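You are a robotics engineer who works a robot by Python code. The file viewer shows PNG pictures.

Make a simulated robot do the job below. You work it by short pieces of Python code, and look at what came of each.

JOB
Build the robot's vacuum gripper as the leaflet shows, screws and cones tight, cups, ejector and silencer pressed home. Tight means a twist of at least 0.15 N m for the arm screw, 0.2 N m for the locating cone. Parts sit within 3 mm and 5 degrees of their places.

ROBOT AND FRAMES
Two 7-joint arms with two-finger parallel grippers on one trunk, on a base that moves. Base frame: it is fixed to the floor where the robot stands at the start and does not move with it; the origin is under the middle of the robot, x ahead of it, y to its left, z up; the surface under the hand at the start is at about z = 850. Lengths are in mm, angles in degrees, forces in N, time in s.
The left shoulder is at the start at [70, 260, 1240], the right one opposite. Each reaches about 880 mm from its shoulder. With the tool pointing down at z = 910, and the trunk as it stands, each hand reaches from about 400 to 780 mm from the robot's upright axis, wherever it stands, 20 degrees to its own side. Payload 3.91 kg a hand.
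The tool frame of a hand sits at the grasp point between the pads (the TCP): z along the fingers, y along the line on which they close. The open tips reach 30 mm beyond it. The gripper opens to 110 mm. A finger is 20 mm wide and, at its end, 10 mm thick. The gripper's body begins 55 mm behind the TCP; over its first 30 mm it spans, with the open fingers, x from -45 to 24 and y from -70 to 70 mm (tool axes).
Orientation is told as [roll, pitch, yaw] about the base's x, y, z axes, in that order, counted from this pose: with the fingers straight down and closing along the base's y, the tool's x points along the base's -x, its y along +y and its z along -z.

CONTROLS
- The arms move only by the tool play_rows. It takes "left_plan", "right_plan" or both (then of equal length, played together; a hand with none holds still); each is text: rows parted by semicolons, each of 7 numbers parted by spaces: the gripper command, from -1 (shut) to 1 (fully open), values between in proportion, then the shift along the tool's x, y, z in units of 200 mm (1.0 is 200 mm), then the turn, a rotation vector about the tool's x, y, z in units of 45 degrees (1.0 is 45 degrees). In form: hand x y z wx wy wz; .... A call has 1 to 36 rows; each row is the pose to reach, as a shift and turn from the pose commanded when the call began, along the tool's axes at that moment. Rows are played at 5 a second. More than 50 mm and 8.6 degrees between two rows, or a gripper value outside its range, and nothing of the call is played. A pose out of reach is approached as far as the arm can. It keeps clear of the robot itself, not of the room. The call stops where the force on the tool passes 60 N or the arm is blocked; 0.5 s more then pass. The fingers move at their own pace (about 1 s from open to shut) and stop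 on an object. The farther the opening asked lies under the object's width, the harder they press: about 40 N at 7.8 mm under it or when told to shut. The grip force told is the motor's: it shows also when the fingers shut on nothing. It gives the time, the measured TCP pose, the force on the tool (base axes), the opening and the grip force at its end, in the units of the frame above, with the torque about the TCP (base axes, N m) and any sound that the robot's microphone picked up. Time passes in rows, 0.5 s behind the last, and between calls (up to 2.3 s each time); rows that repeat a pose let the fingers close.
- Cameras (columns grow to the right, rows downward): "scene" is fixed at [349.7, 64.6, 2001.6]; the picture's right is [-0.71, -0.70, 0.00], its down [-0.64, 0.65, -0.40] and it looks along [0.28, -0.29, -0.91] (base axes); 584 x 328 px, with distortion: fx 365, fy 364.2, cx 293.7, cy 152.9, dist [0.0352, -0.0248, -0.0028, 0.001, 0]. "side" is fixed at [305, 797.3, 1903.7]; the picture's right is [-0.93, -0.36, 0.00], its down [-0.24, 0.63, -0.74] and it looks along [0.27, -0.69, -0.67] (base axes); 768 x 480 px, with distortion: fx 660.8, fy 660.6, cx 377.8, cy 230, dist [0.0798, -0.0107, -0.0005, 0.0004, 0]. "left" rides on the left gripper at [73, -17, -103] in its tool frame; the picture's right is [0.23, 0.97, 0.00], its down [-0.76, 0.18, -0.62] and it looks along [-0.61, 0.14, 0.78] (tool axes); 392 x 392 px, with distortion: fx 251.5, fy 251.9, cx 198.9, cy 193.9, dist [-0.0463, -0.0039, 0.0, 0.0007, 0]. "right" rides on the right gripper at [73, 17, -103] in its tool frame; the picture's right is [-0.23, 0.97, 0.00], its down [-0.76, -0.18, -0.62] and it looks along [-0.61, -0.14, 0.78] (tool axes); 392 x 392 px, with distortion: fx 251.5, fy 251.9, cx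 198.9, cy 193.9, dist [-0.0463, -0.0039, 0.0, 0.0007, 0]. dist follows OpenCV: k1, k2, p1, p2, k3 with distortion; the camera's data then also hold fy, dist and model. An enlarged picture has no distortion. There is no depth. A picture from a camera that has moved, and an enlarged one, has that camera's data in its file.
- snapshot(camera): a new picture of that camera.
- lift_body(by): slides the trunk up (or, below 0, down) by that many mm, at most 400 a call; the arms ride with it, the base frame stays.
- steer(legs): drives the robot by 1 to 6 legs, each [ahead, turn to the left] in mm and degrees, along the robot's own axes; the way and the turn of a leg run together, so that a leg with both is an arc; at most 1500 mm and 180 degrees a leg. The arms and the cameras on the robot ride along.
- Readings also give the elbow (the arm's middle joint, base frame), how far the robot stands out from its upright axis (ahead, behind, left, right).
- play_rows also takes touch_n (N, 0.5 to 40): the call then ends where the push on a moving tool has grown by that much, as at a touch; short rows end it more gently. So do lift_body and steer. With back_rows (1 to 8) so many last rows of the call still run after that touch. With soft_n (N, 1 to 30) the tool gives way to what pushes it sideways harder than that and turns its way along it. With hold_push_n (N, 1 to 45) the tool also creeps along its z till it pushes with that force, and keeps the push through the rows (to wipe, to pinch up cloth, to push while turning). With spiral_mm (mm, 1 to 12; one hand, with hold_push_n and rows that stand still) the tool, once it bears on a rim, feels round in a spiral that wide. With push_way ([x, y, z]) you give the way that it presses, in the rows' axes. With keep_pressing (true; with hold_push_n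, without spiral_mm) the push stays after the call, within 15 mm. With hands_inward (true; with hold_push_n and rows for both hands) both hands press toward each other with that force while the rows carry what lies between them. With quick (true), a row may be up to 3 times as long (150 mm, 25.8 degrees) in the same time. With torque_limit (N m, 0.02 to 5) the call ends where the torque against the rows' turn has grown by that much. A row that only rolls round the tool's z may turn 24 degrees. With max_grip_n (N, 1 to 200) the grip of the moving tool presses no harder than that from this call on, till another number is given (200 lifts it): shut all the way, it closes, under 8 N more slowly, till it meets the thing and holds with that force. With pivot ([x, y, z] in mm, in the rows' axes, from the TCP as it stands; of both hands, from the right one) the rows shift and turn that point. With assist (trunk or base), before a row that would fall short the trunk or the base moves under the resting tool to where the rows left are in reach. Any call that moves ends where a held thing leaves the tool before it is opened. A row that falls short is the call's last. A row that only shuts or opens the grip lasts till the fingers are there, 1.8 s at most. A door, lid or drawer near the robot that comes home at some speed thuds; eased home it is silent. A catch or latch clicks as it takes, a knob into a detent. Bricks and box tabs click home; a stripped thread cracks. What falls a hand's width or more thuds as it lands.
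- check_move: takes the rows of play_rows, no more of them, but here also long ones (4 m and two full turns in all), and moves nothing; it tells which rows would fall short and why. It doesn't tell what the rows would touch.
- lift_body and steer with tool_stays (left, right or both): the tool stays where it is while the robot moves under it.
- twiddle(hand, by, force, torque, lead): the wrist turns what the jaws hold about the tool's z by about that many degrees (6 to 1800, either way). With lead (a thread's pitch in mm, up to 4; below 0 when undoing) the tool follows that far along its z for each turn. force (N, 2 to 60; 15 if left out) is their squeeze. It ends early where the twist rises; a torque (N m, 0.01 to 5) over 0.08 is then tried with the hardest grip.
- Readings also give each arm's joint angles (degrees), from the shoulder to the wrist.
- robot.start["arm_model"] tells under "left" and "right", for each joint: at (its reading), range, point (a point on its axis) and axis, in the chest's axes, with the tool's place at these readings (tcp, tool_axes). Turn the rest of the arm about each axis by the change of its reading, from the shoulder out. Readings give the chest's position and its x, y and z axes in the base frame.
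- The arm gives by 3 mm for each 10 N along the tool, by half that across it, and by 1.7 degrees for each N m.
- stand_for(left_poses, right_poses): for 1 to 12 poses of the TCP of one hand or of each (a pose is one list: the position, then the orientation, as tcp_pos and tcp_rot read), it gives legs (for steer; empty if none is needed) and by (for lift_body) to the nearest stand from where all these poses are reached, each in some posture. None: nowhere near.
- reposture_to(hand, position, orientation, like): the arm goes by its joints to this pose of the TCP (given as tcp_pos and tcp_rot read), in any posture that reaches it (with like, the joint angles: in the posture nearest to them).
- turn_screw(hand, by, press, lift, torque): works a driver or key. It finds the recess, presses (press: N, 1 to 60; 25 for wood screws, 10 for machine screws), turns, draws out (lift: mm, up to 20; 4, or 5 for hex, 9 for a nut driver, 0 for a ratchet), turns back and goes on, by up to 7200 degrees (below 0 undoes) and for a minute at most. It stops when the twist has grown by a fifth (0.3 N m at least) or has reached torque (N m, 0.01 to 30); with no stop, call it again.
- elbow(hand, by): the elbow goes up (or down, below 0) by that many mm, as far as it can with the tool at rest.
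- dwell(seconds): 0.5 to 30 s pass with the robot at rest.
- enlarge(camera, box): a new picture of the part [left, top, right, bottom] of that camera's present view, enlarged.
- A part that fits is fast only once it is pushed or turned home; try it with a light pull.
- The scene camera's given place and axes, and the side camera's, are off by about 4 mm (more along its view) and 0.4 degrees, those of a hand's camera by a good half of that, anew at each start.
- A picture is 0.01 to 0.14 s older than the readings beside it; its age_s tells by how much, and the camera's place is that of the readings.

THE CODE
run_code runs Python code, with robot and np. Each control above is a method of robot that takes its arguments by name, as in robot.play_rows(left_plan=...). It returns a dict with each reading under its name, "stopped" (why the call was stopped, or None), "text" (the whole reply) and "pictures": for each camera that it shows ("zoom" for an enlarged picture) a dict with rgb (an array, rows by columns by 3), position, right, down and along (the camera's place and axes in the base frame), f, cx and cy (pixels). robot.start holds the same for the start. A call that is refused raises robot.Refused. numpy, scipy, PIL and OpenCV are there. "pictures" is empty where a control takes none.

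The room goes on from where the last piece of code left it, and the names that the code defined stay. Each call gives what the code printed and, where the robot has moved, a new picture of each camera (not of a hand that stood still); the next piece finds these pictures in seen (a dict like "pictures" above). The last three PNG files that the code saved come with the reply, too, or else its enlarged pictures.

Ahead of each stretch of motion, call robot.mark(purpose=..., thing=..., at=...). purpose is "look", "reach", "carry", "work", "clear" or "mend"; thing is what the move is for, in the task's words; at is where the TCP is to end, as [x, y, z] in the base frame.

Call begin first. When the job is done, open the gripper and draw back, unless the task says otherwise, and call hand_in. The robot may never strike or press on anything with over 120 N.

Request:
begin()

```text
The code runs in /workdir/runs/start0.
time_s: 0.0
left_tcp_pos: [310.5, -57.2, 1159.6]
left_tcp_rot: [0.0, 0.0, 0.1]
left_contact_force: [-0.3, 0.3, 0.6]
left_wrist_torque: [-0.02, 0.0, 0.01]
left_opening: 110.1
left_gripper_force: 0.1
left_joint angles: [142.1, -8.2, -103.4, 116.7, -44.8, 35.8, -136.3]
left_elbow: [300.9, 176.4, 1525.1]
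right_tcp_pos: [421.1, -473.4, 1168.6]
right_tcp_rot: [0.0, 0.0, -0.1]
right_contact_force: [0.0, -0.2, -0.2]
right_wrist_torque: [0.0, 0.03, -0.02]
right_opening: 110.2
right_gripper_force: 0.0
right_joint angles: [-17.1, 136.0, 12.4, 112.6, -60.8, 35.4, 134.4]
right_elbow: [178.4, -516.4, 1496.0]
trunk travel left (down, up): [-750.0, 190.0]
robot x, y, heading: [-1.0, -2.8, 0.1]
stands out: [474.0, 284.0, 324.0, 601.0]
chest position: [0.8, -0.4, 1238.8]
chest axes: [[1.0, 0.0, -0.0001], [0.0, 1.0, 0.0002], [0.0001, -0.0002, 1.0]]
at 0 s; pictures: scene, right, left, side
```

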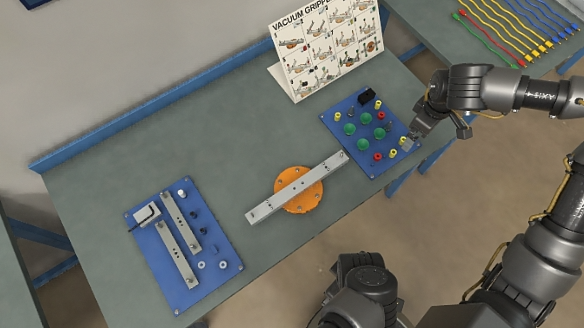

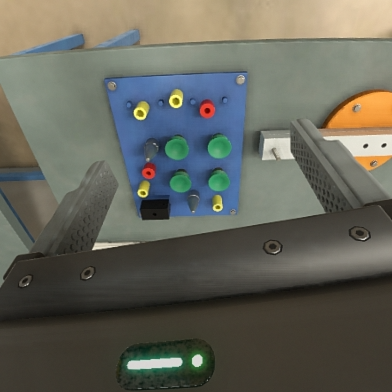

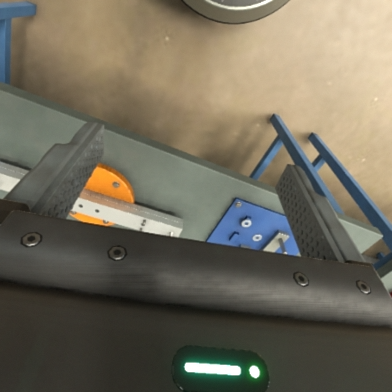

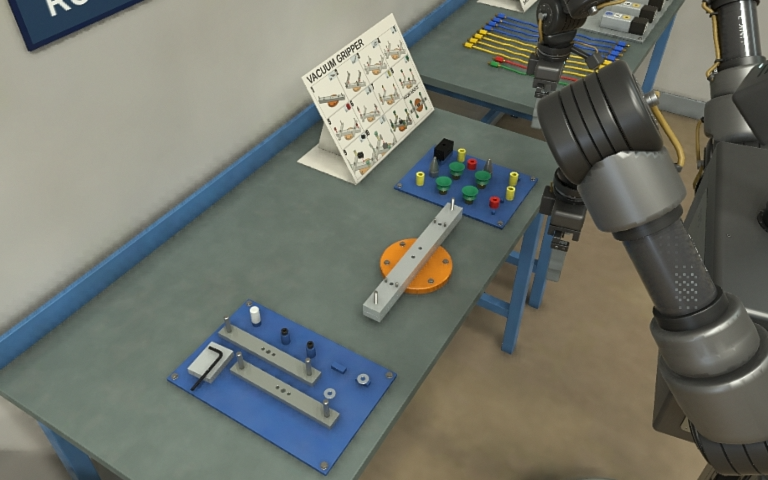

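```python
from PIL import Image
import os
def save(p,name,scale=1):
    im=Image.fromarray(np.asarray(p['rgb']).astype(np.uint8))
    if scale!=1: im=im.resize((int(im.width*scale),int(im.height*scale)),Image.LANCZOS)
    im.save(name)
print(robot.start.keys())
r=robot.enlarge(camera='scene',box=[262,0,392,108])
p=r['pictures']['zoom'];print({k:(v if k!='rgb' else v.shape) for k,v in p.items()})
save(p,'a.png')
r=robot.enlarge(camera='side',box=[295,5,445,190])
p=r['pictures']['zoom'];print({k:(v if k!='rgb' else v.shape) for k,v in p.items()})
save(p,'b.png')
print(r['text'])
print(robot.start['arm_model'])
```

```text
dict_keys(['stopped', 'text', 'time_s', 'left_tcp_pos', 'left_tcp_rot', 'left_contact_force', 'left_wrist_torque', 'left_opening', 'left_gripper_force', 'left_joint angles', 'left_elbow', 'right_tcp_pos', 'right_tcp_rot', 'right_contact_force', 'right_wrist_torque', 'right_opening', 'right_gripper_force', 'right_joint angles', 'right_elbow', 'trunk travel left (down, up)', 'robot x, y, heading', 'stands out', 'chest position', 'chest axes', 'pictures', 'arm_model'])
{'position': array([ 349.7,   64.6, 2001.6]), 'right': array([-0.7117, -0.7025,  0.    ]), 'down': array([-0.6424,  0.6509, -0.4045]), 'along': array([ 0.2841, -0.2879, -0.9145]), 'f': 1114.7, 'cx': 190.9, 'cy': 463.7, 'age_s': 0.051, 'rgb': (327, 584, 3)}
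{'position': array([ 305. ,  797.3, 1903.7]), 'right': array([-0.9328, -0.3604,  0.    ]), 'down': array([-0.2418,  0.6259, -0.7415]), 'along': array([ 0.2672, -0.6916, -0.671 ]), 'f': 1733.1, 'cx': 404.4, 'cy': 584.6, 'age_s': 0.032, 'rgb': (480, 768, 3)}
2.62 times; it has an f, cx and cy of its own
{'left': {'at': [142.09, -8.19, -103.45, 116.68, -44.76, 35.81, -136.34], 'range': [[-66.0, 170.0], [-23.0, 147.0], [-147.0, 147.0], [2.0, 144.0], [-84.0, 84.0], [-115.0, 115.0], [-172.0, 172.0]], 'point': [[69.8, 188.1, 0.0], [69.8, 260.4, 0.0], [138.9, 244.3, 88.7], [303.0, 176.8, 287.7], [278.3, -25.4, 172.3], [311.1, -56.7, 109.4], [311.0, -56.7, 54.4]], 'axis': [[0.0, -1.0, 0.0002], [-0.789, 0.0001, 0.6143], [-0.6081, 0.1422, -0.781], [0.7877, 0.2301, -0.5714], [-0.5875, 0.5593, -0.5848], [0.6897, 0.7241, -0.0004], [0.0006, 0.0, 1.0]], 'slides': [False, False, False, False, False, False, False], 'tcp': [311.0, -56.7, -80.6], 'tool_axes': [[-1.0, -0.0011, 0.0006], [-0.0011, 1.0, 0.0], [-0.0006, 0.0, -1.0]]}, 'right': {'at': [-17.11, 135.96, 12.43, 112.6, -60.84, 35.37, 134.42], 'range': [[-66.0, 170.0], [-23.0, 147.0], [-147.0, 147.0], [2.0, 144.0], [-84.0, 84.0], [-115.0, 115.0], [-172.0, 172.0]], 'point': [[69.8, -187.5, 0.1], [69.8, -259.9, 0.1], [93.8, -338.7, 78.2], [180.1, -518.0, 255.7], [388.4, -441.0, 181.5], [419.8, -473.0, 118.3], [419.8, -473.0, 63.3]], 'axis': [[0.0, -1.0, 0.0002], [-0.9558, 0.0001, 0.2941], [0.2114, -0.695, 0.6872], [-0.0061, 0.7021, 0.712], [0.5707, -0.5822, 0.579], [0.7141, 0.7001, 0.0], [0.0002, -0.0002, -1.0]], 'slides': [False, False, False, False, False, False, False], 'tcp': [419.9, -473.1, -71.7], 'tool_axes': [[-1.0, -0.0002, -0.0002], [-0.0002, 1.0, -0.0002], [0.0002, -0.0002, -1.0]]}}
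at 0 s; pictures: a.png, b.png
```

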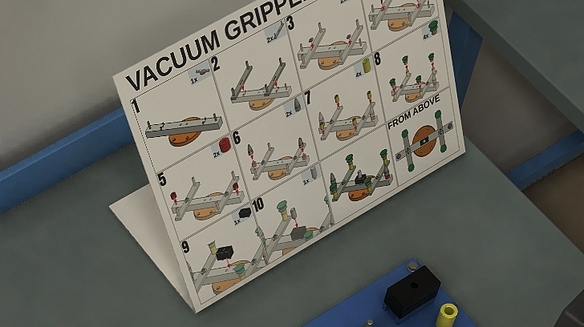

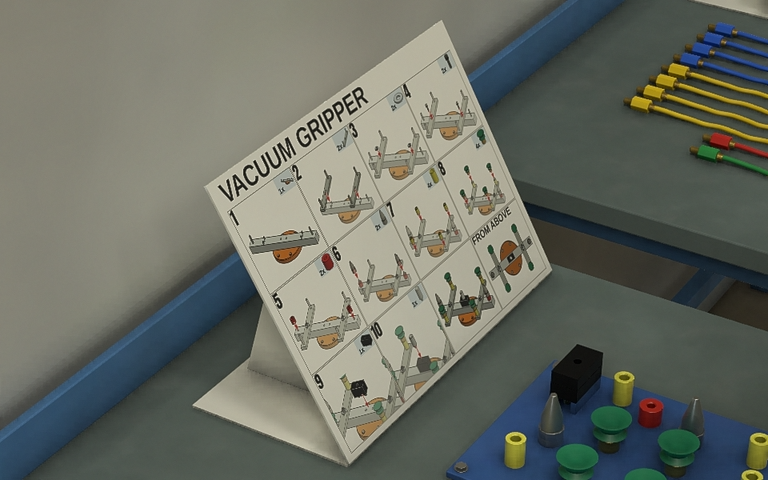

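```python
import cv2
def zoom(cam,cx,cy,s=6):
    W,H={'scene':(584,328),'side':(768,480),'left':(392,392),'right':(392,392)}[cam]
    w,h=W/s,H/s
    l=min(max(cx-w/2,0),W-w);t=min(max(cy-h/2,0),H-h)
    return robot.enlarge(camera=cam,box=[l,t,l+w,t+h])['pictures']['zoom']
def proj(p,X):
    X=np.asarray(X,float);d=X-np.asarray(p['position'])
    z=d@np.asarray(p['along']);x=d@np.asarray(p['right'])/z;y=d@np.asarray(p['down'])/z
    if 'dist' in p and p['dist'] is not None:
        k1,k2,p1,p2,k3=p['dist'];r2=x*x+y*y;k=1+k1*r2+k2*r2*r2+k3*r2**3
        x,y=x*k+2*p1*x*y+p2*(r2+2*x*x),y*k+p1*(r2+2*y*y)+2*p2*x*y
    return np.stack([p['cx']+p['f']*x,p['cy']+p.get('fy',p['f'])*y],-1)
def ray(p,u,v):
    x=(u-p['cx'])/p['f'];y=(v-p['cy'])/p.get('fy',p['f'])
    if 'dist' in p and p['dist'] is not None:
        x,y=cv2.undistortPoints(np.array([[[x,y]]],float),np.eye(3),np.array(p['dist'],float))[0,0]
    d=np.asarray(p['along'])+x*np.asarray(p['right'])+y*np.asarray(p['down'])
    return np.asarray(p['position'],float),d/np.linalg.norm(d)
def onz(p,u,v,z):
    o,d=ray(p,u,v);return o+d*(z-o[2])/d[2]
def tri(*obs):
    A=np.zeros((3,3));b=np.zeros(3);R=[]
    for p,u,v in obs:
        o,d=ray(p,u,v);M=np.eye(3)-np.outer(d,d);A+=M;b+=M@o;R.append((o,M))
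    X=np.linalg.solve(A,b)
    return X,[round(float(np.linalg.norm(M@(X-o))),2) for o,M in R]
np.set_printoptions(precision=2,suppress=True)
S0=robot.start['pictures']
print({k:(v if k!='rgb' else v.shape) for k,v in S0['side'].items()})
z1=zoom('side',345,95);z2=zoom('side',375,55);z3=zoom('side',385,140)
save(z1,'a.png',1.5);save(z2,'b.png',1.5);save(z3,'c.png',1.5)
```

```text
{'position': array([ 305. ,  797.3, 1903.7]), 'right': array([-0.93, -0.36,  0.  ]), 'down': array([-0.24,  0.63, -0.74]), 'along': array([ 0.27, -0.69, -0.67]), 'f': 660.8, 'cx': 377.8, 'cy': 230.0, 'fy': 660.6, 'dist': array([ 0.08, -0.01, -0.  ,  0.  ,  0.  ]), 'model': 'radial', 'age_s': 0.032, 'rgb': (480, 768, 3)}
at 0 s; pictures: a.png, b.png, c.png
```

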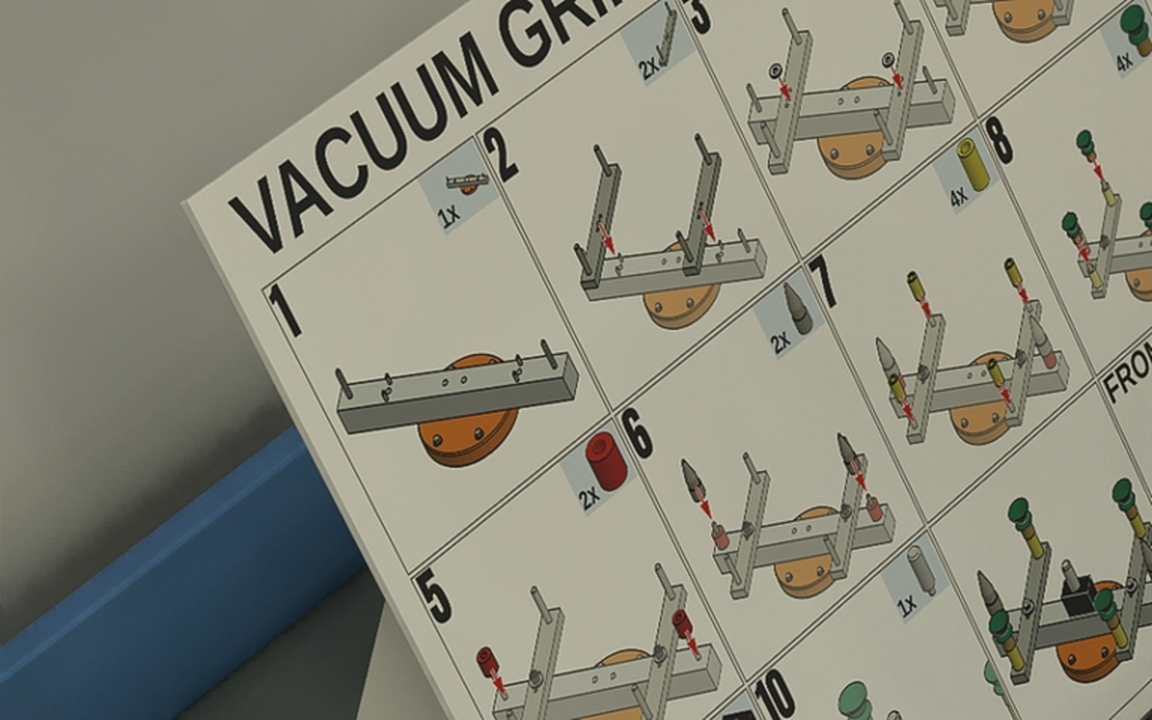

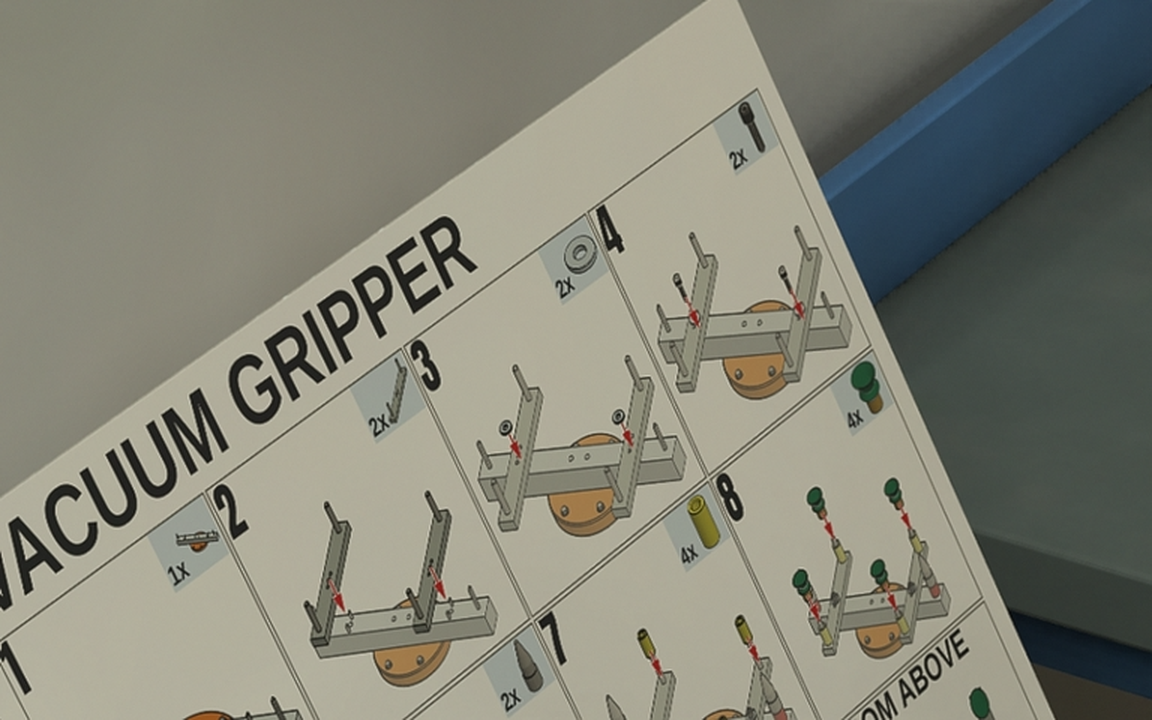

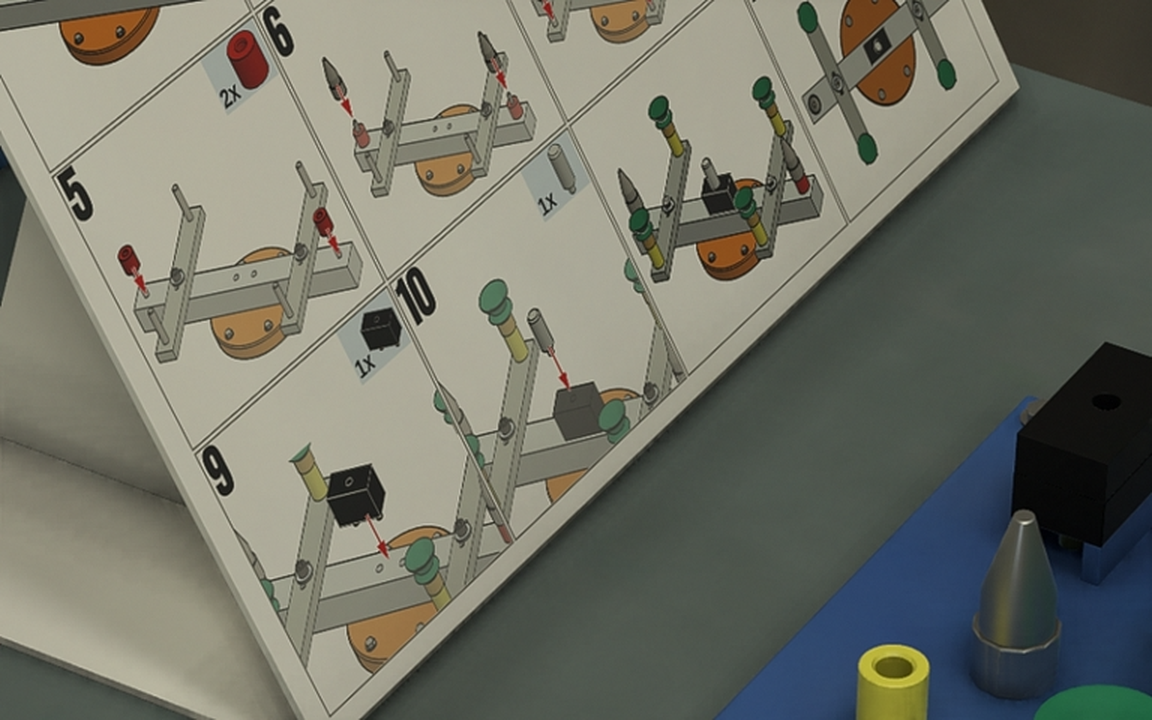

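```python
# corners from the 2.62x side picture
pb=p
C=np.array([[205,187],[442,20],[552,272],[348,464]],np.float32)
Wd,Hd=2000,1650
Hm=cv2.getPerspectiveTransform(np.array([[0,0],[Wd,0],[Wd,Hd],[0,Hd]],np.float32),C)
gx,gy=np.meshgrid(np.arange(Wd),np.arange(Hd))
q=np.stack([gx,gy,np.ones_like(gx)],-1)@Hm.T;u=q[...,0]/q[...,2];v=q[...,1]/q[...,2]
xn=(u-pb['cx'])/pb['f'];yn=(v-pb['cy'])/pb['f']
out=np.zeros((Hd,Wd,3),np.uint8)
for (cx,cy) in [(345,55),(400,50),(345,105),(400,105),(350,155),(400,150)]:
    z=zoom('side',cx,cy)
    mu=(xn*z['f']+z['cx']).astype(np.float32);mv=(yn*z['f']+z['cy']).astype(np.float32)
    m=(mu>2)&(mu<765)&(mv>2)&(mv<477)
    im=cv2.remap(np.asarray(z['rgb']),mu,mv,cv2.INTER_CUBIC);out[m]=im[m]
leaf=out
Image.fromarray(out[150:680,:]).save('a.png');Image.fromarray(out[640:1150,:]).save('b.png');Image.fromarray(out[1100:,:]).save('c.png')
```

```text
at 0 s; pictures: a.png, b.png, c.png
```

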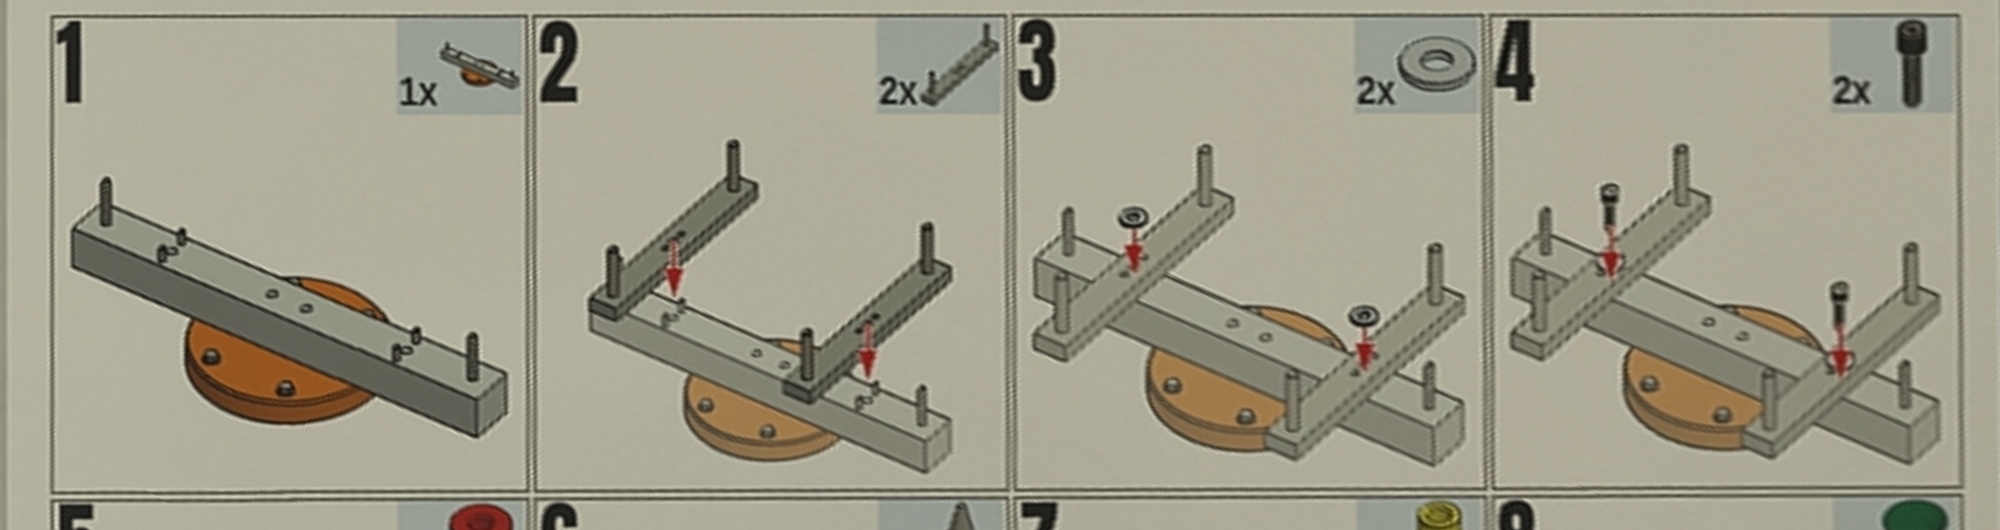

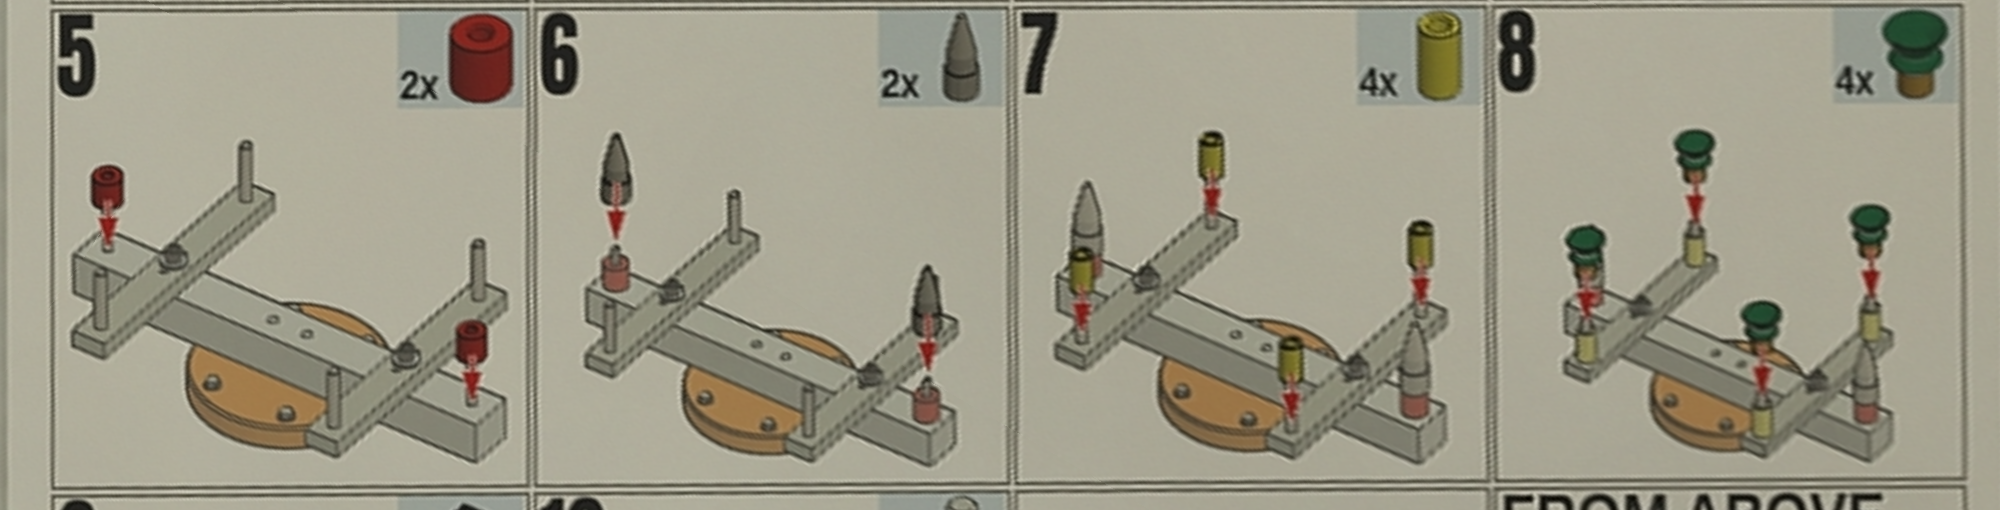

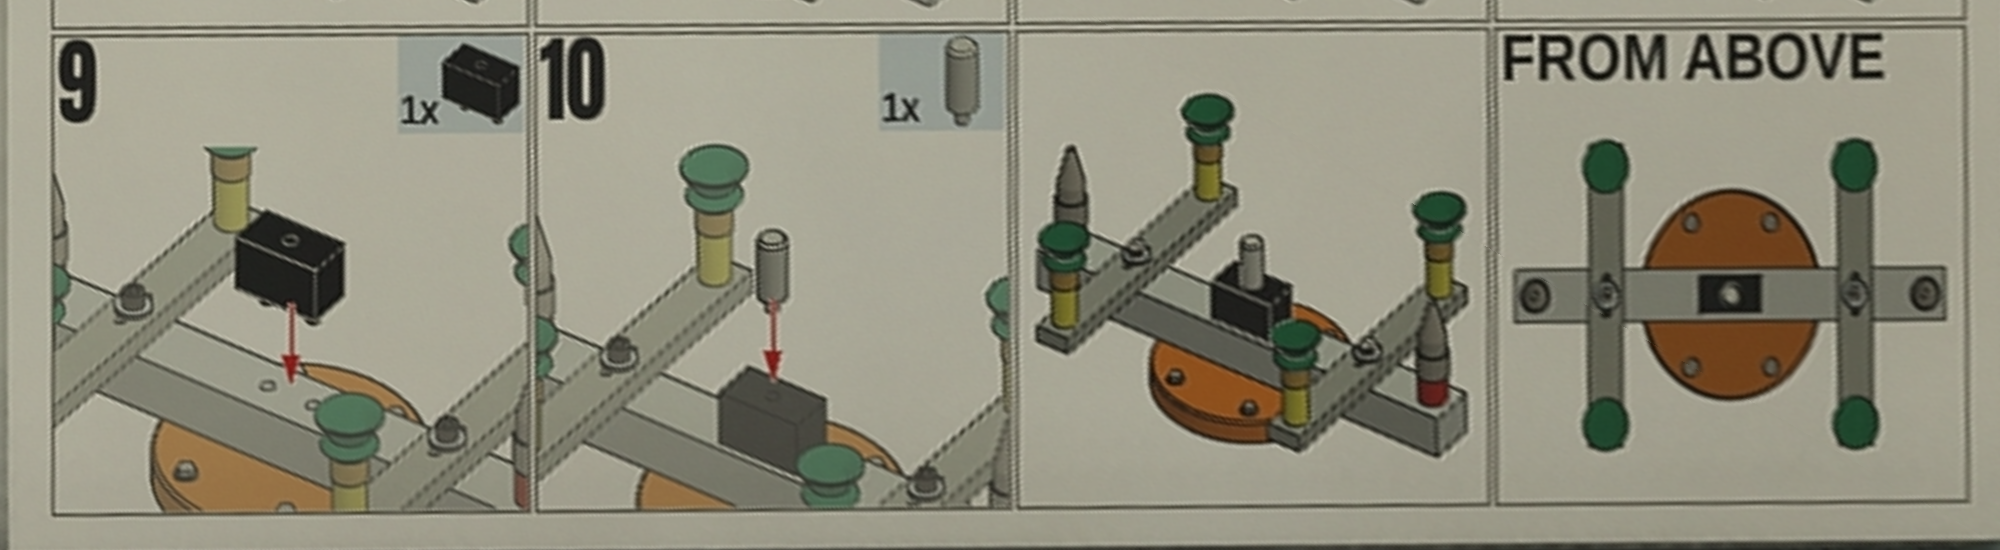

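```python
Z={}
Z['sL1']=zoom('side',235,345);Z['sL2']=zoom('side',325,365);Z['sL3']=zoom('side',290,405)
save(Z['sL1'],'a.png',1.5);save(Z['sL2'],'b.png',1.5);save(Z['sL3'],'c.png',1.5)
```

```text
at 0 s; pictures: a.png, b.png, c.png
```

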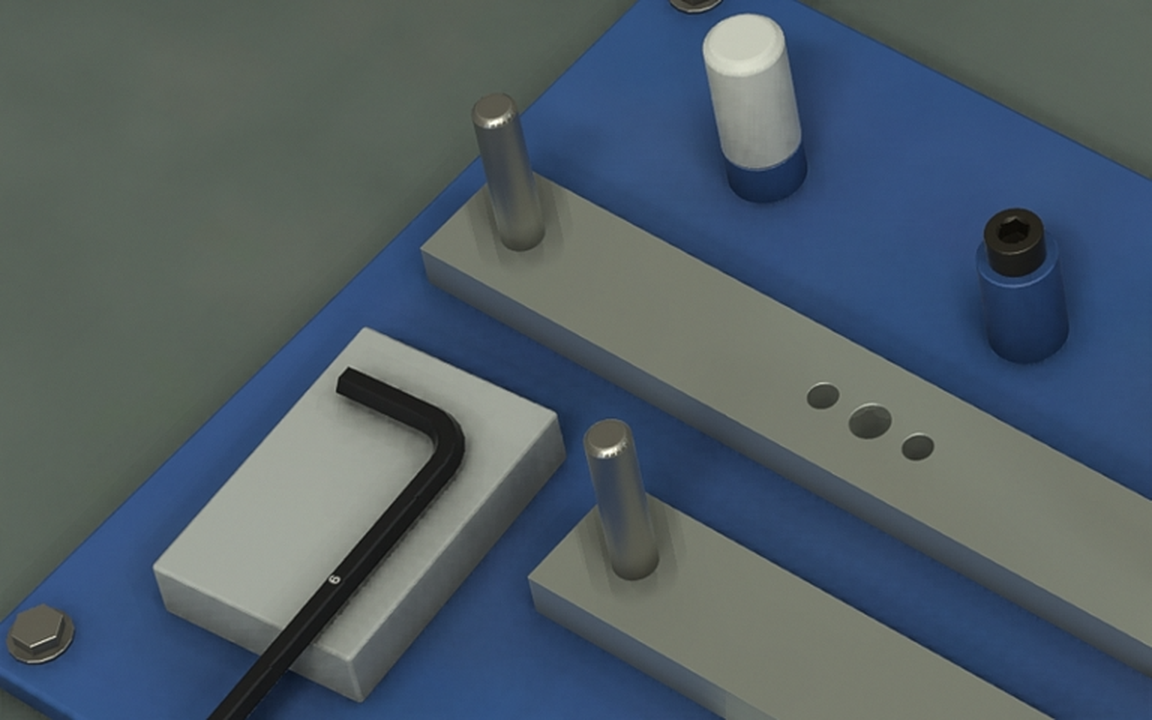

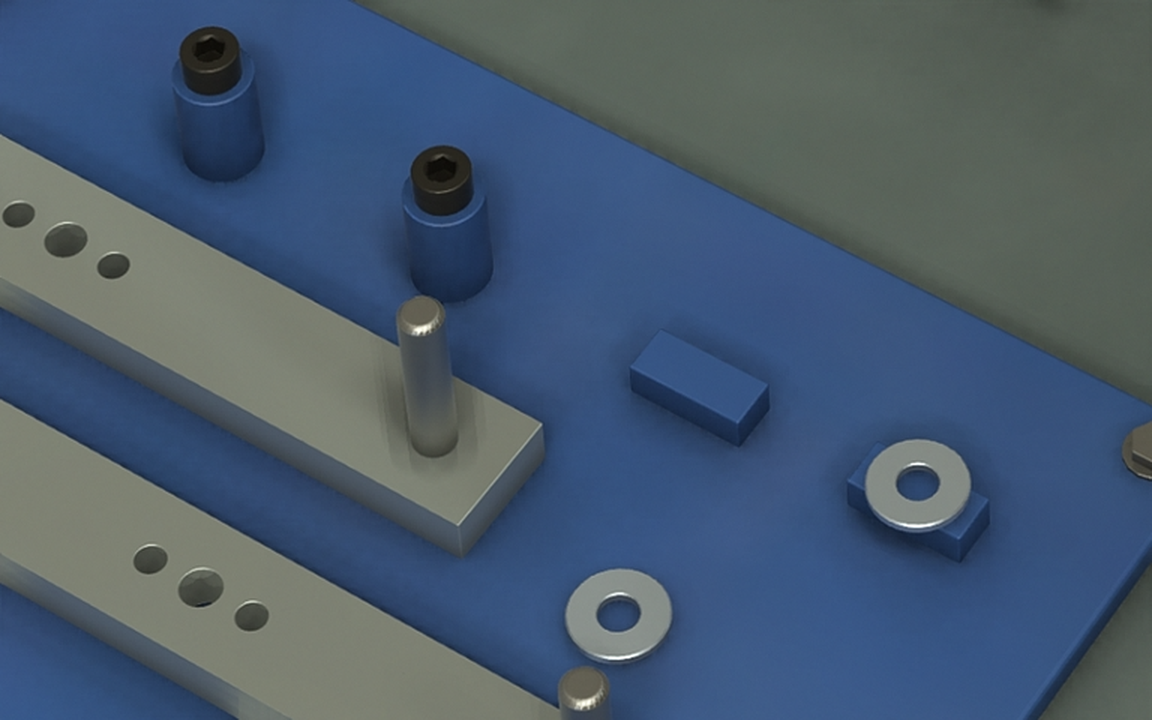

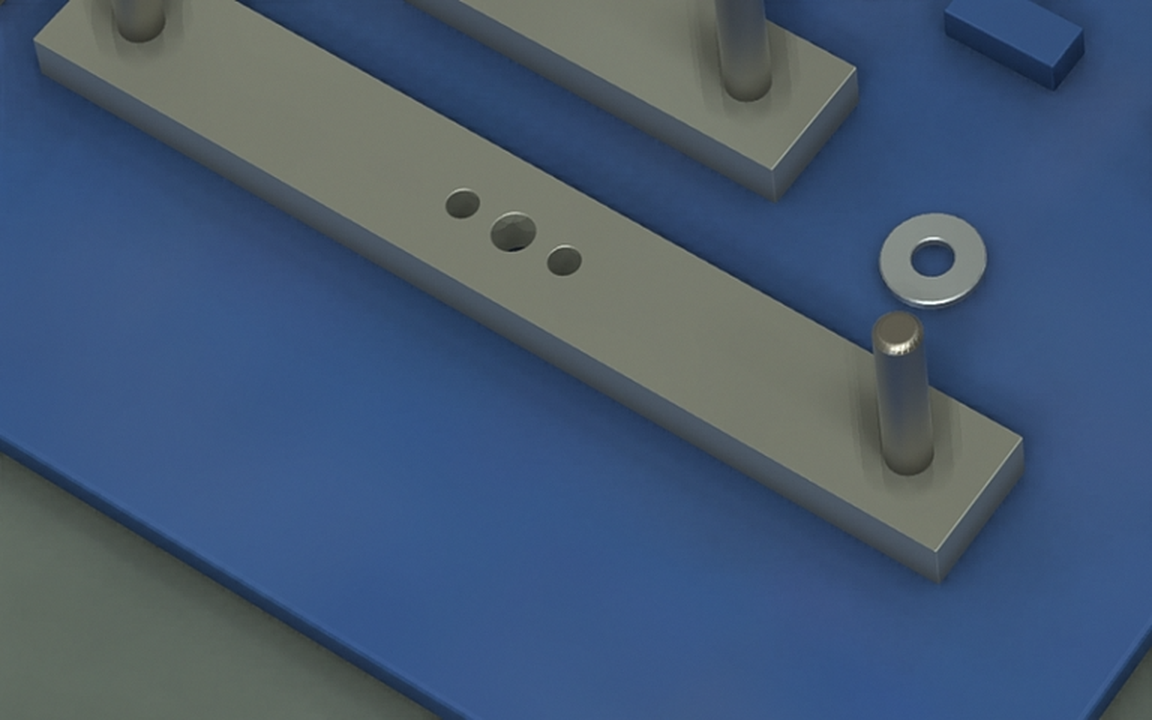

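```python
Z['cL1']=zoom('scene',168,210);Z['cL2']=zoom('scene',190,240);Z['cL3']=zoom('scene',200,272)
save(Z['cL1'],'a.png',2);save(Z['cL2'],'b.png',2);save(Z['cL3'],'c.png',2)
```

```text
at 0 s; pictures: a.png, b.png, c.png
```

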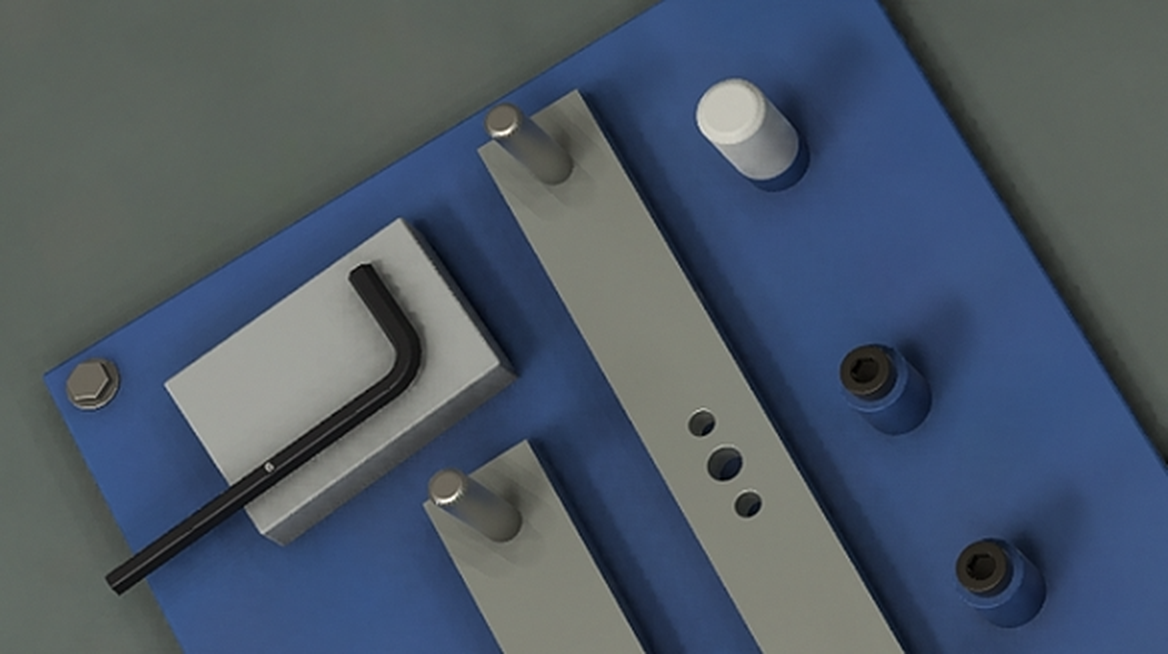

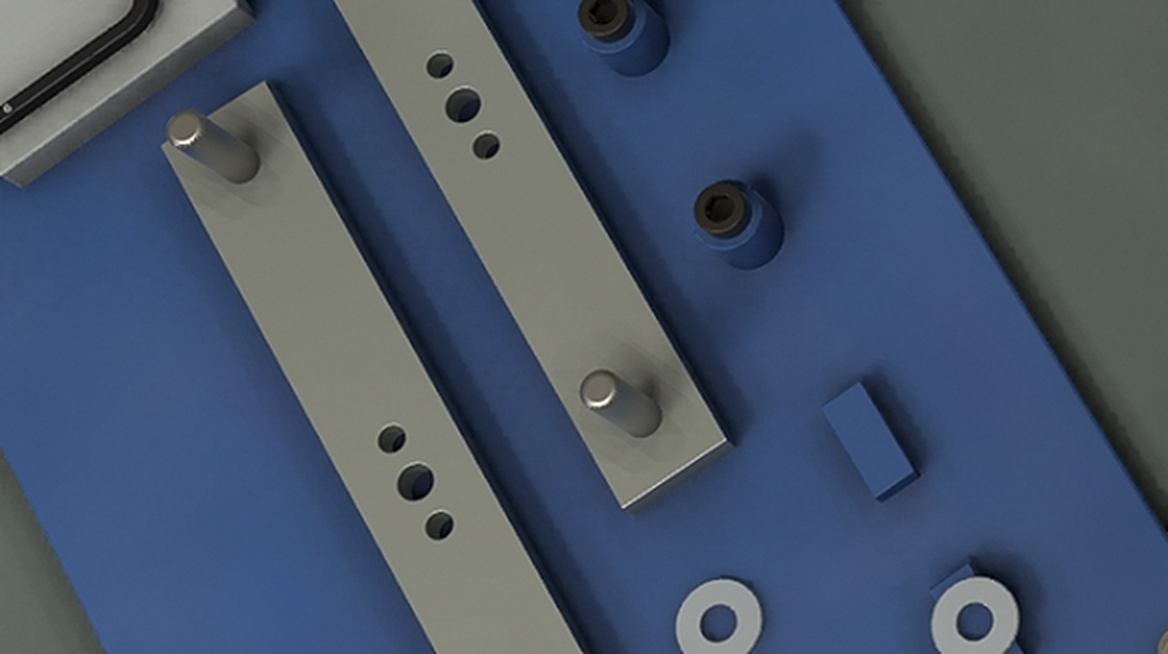

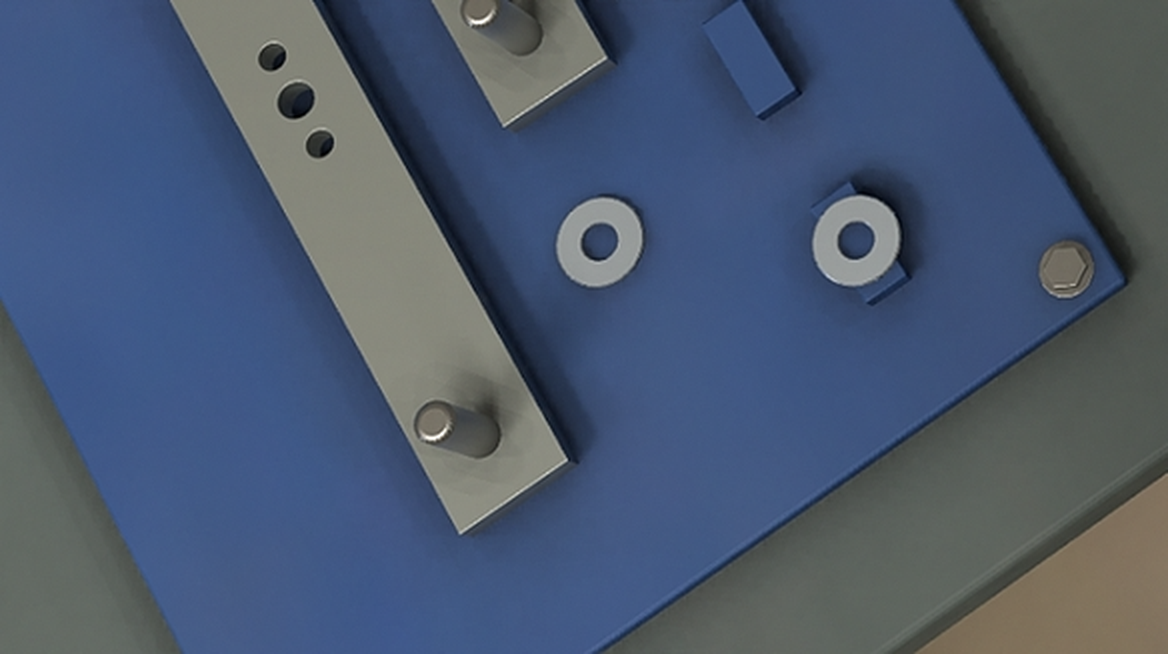

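```python
Z['sB1']=zoom('side',405,285);Z['sB2']=zoom('side',430,235);Z['sR']=zoom('side',468,175)
save(Z['sB1'],'a.png',1.5);save(Z['sB2'],'b.png',1.5);save(Z['sR'],'c.png',1.5)
```

```text
at 0 s; pictures: a.png, b.png, c.png
```

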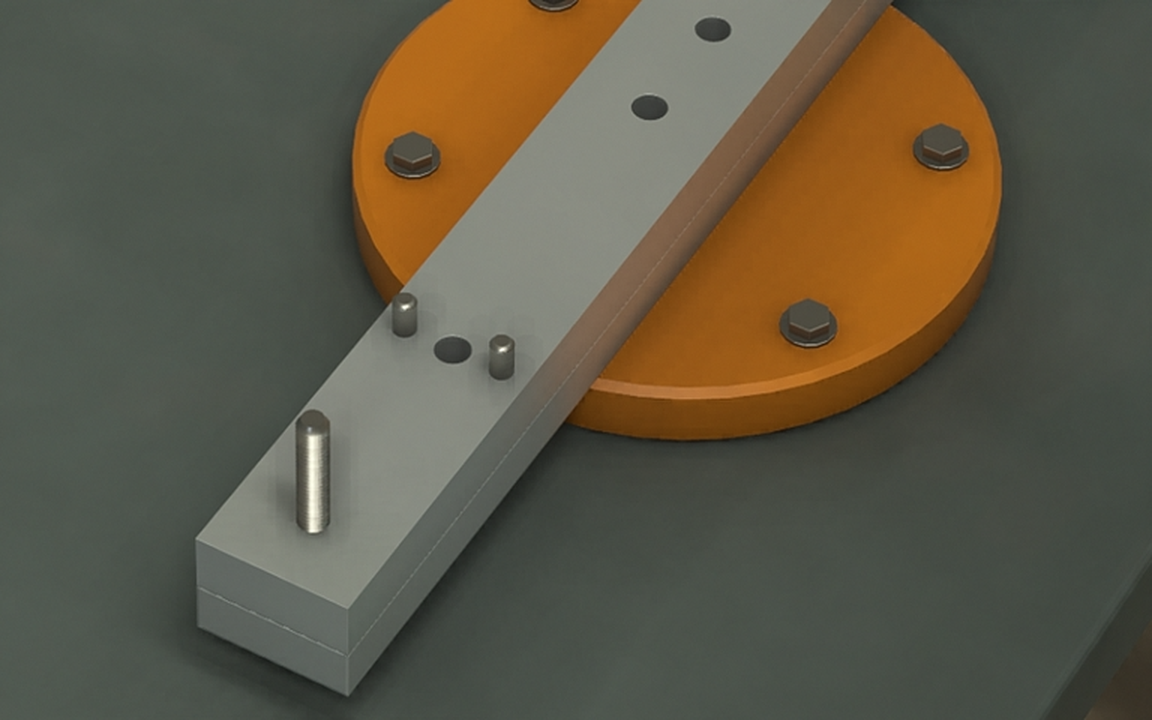

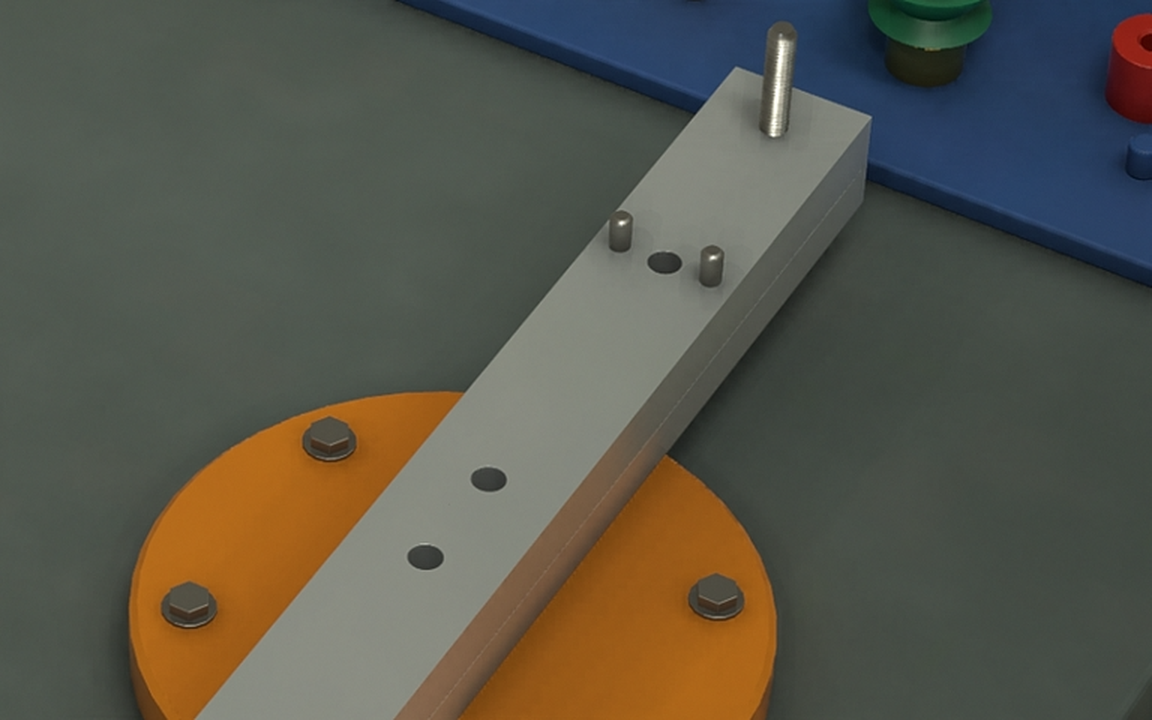

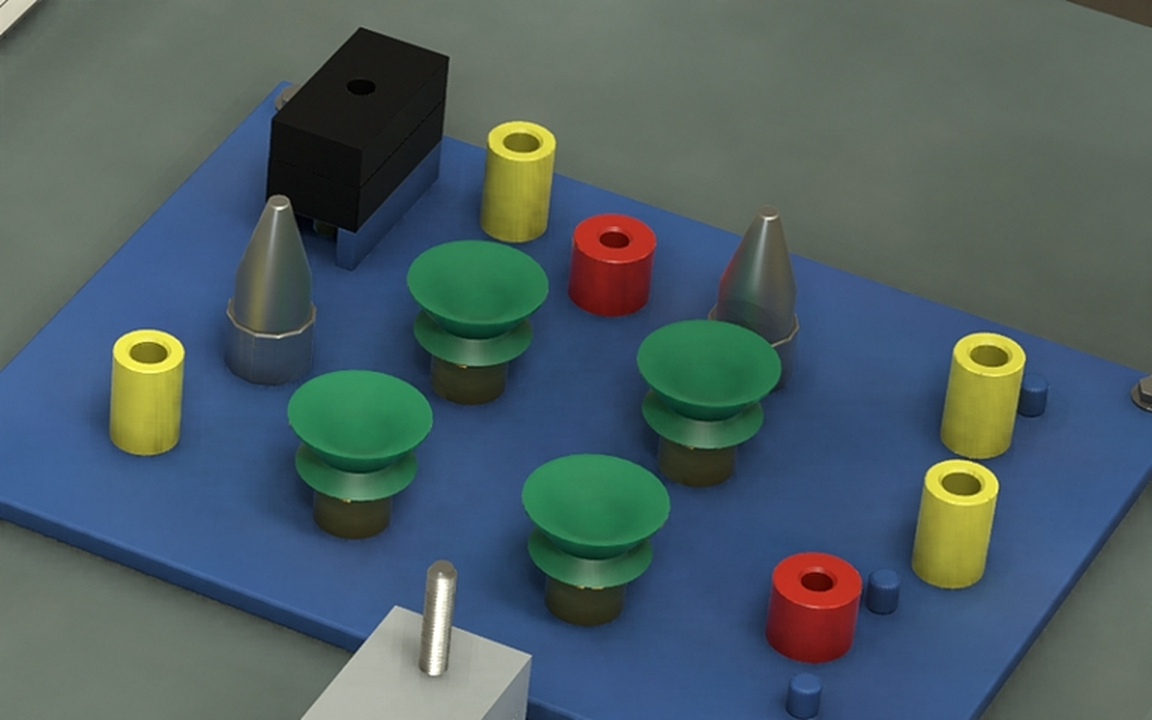

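```python
Z['cB1']=zoom('scene',280,200);Z['cB2']=zoom('scene',320,172);Z['cR1']=zoom('scene',368,112);Z['cR2']=zoom('scene',378,143)
save(Z['cB1'],'a.png',2);save(Z['cB2'],'b.png',2)
im=np.vstack([Z['cR1']['rgb'],Z['cR2']['rgb']]);save({'rgb':im},'c.png',2)
```

```text
at 0 s; pictures: a.png, b.png, c.png
```

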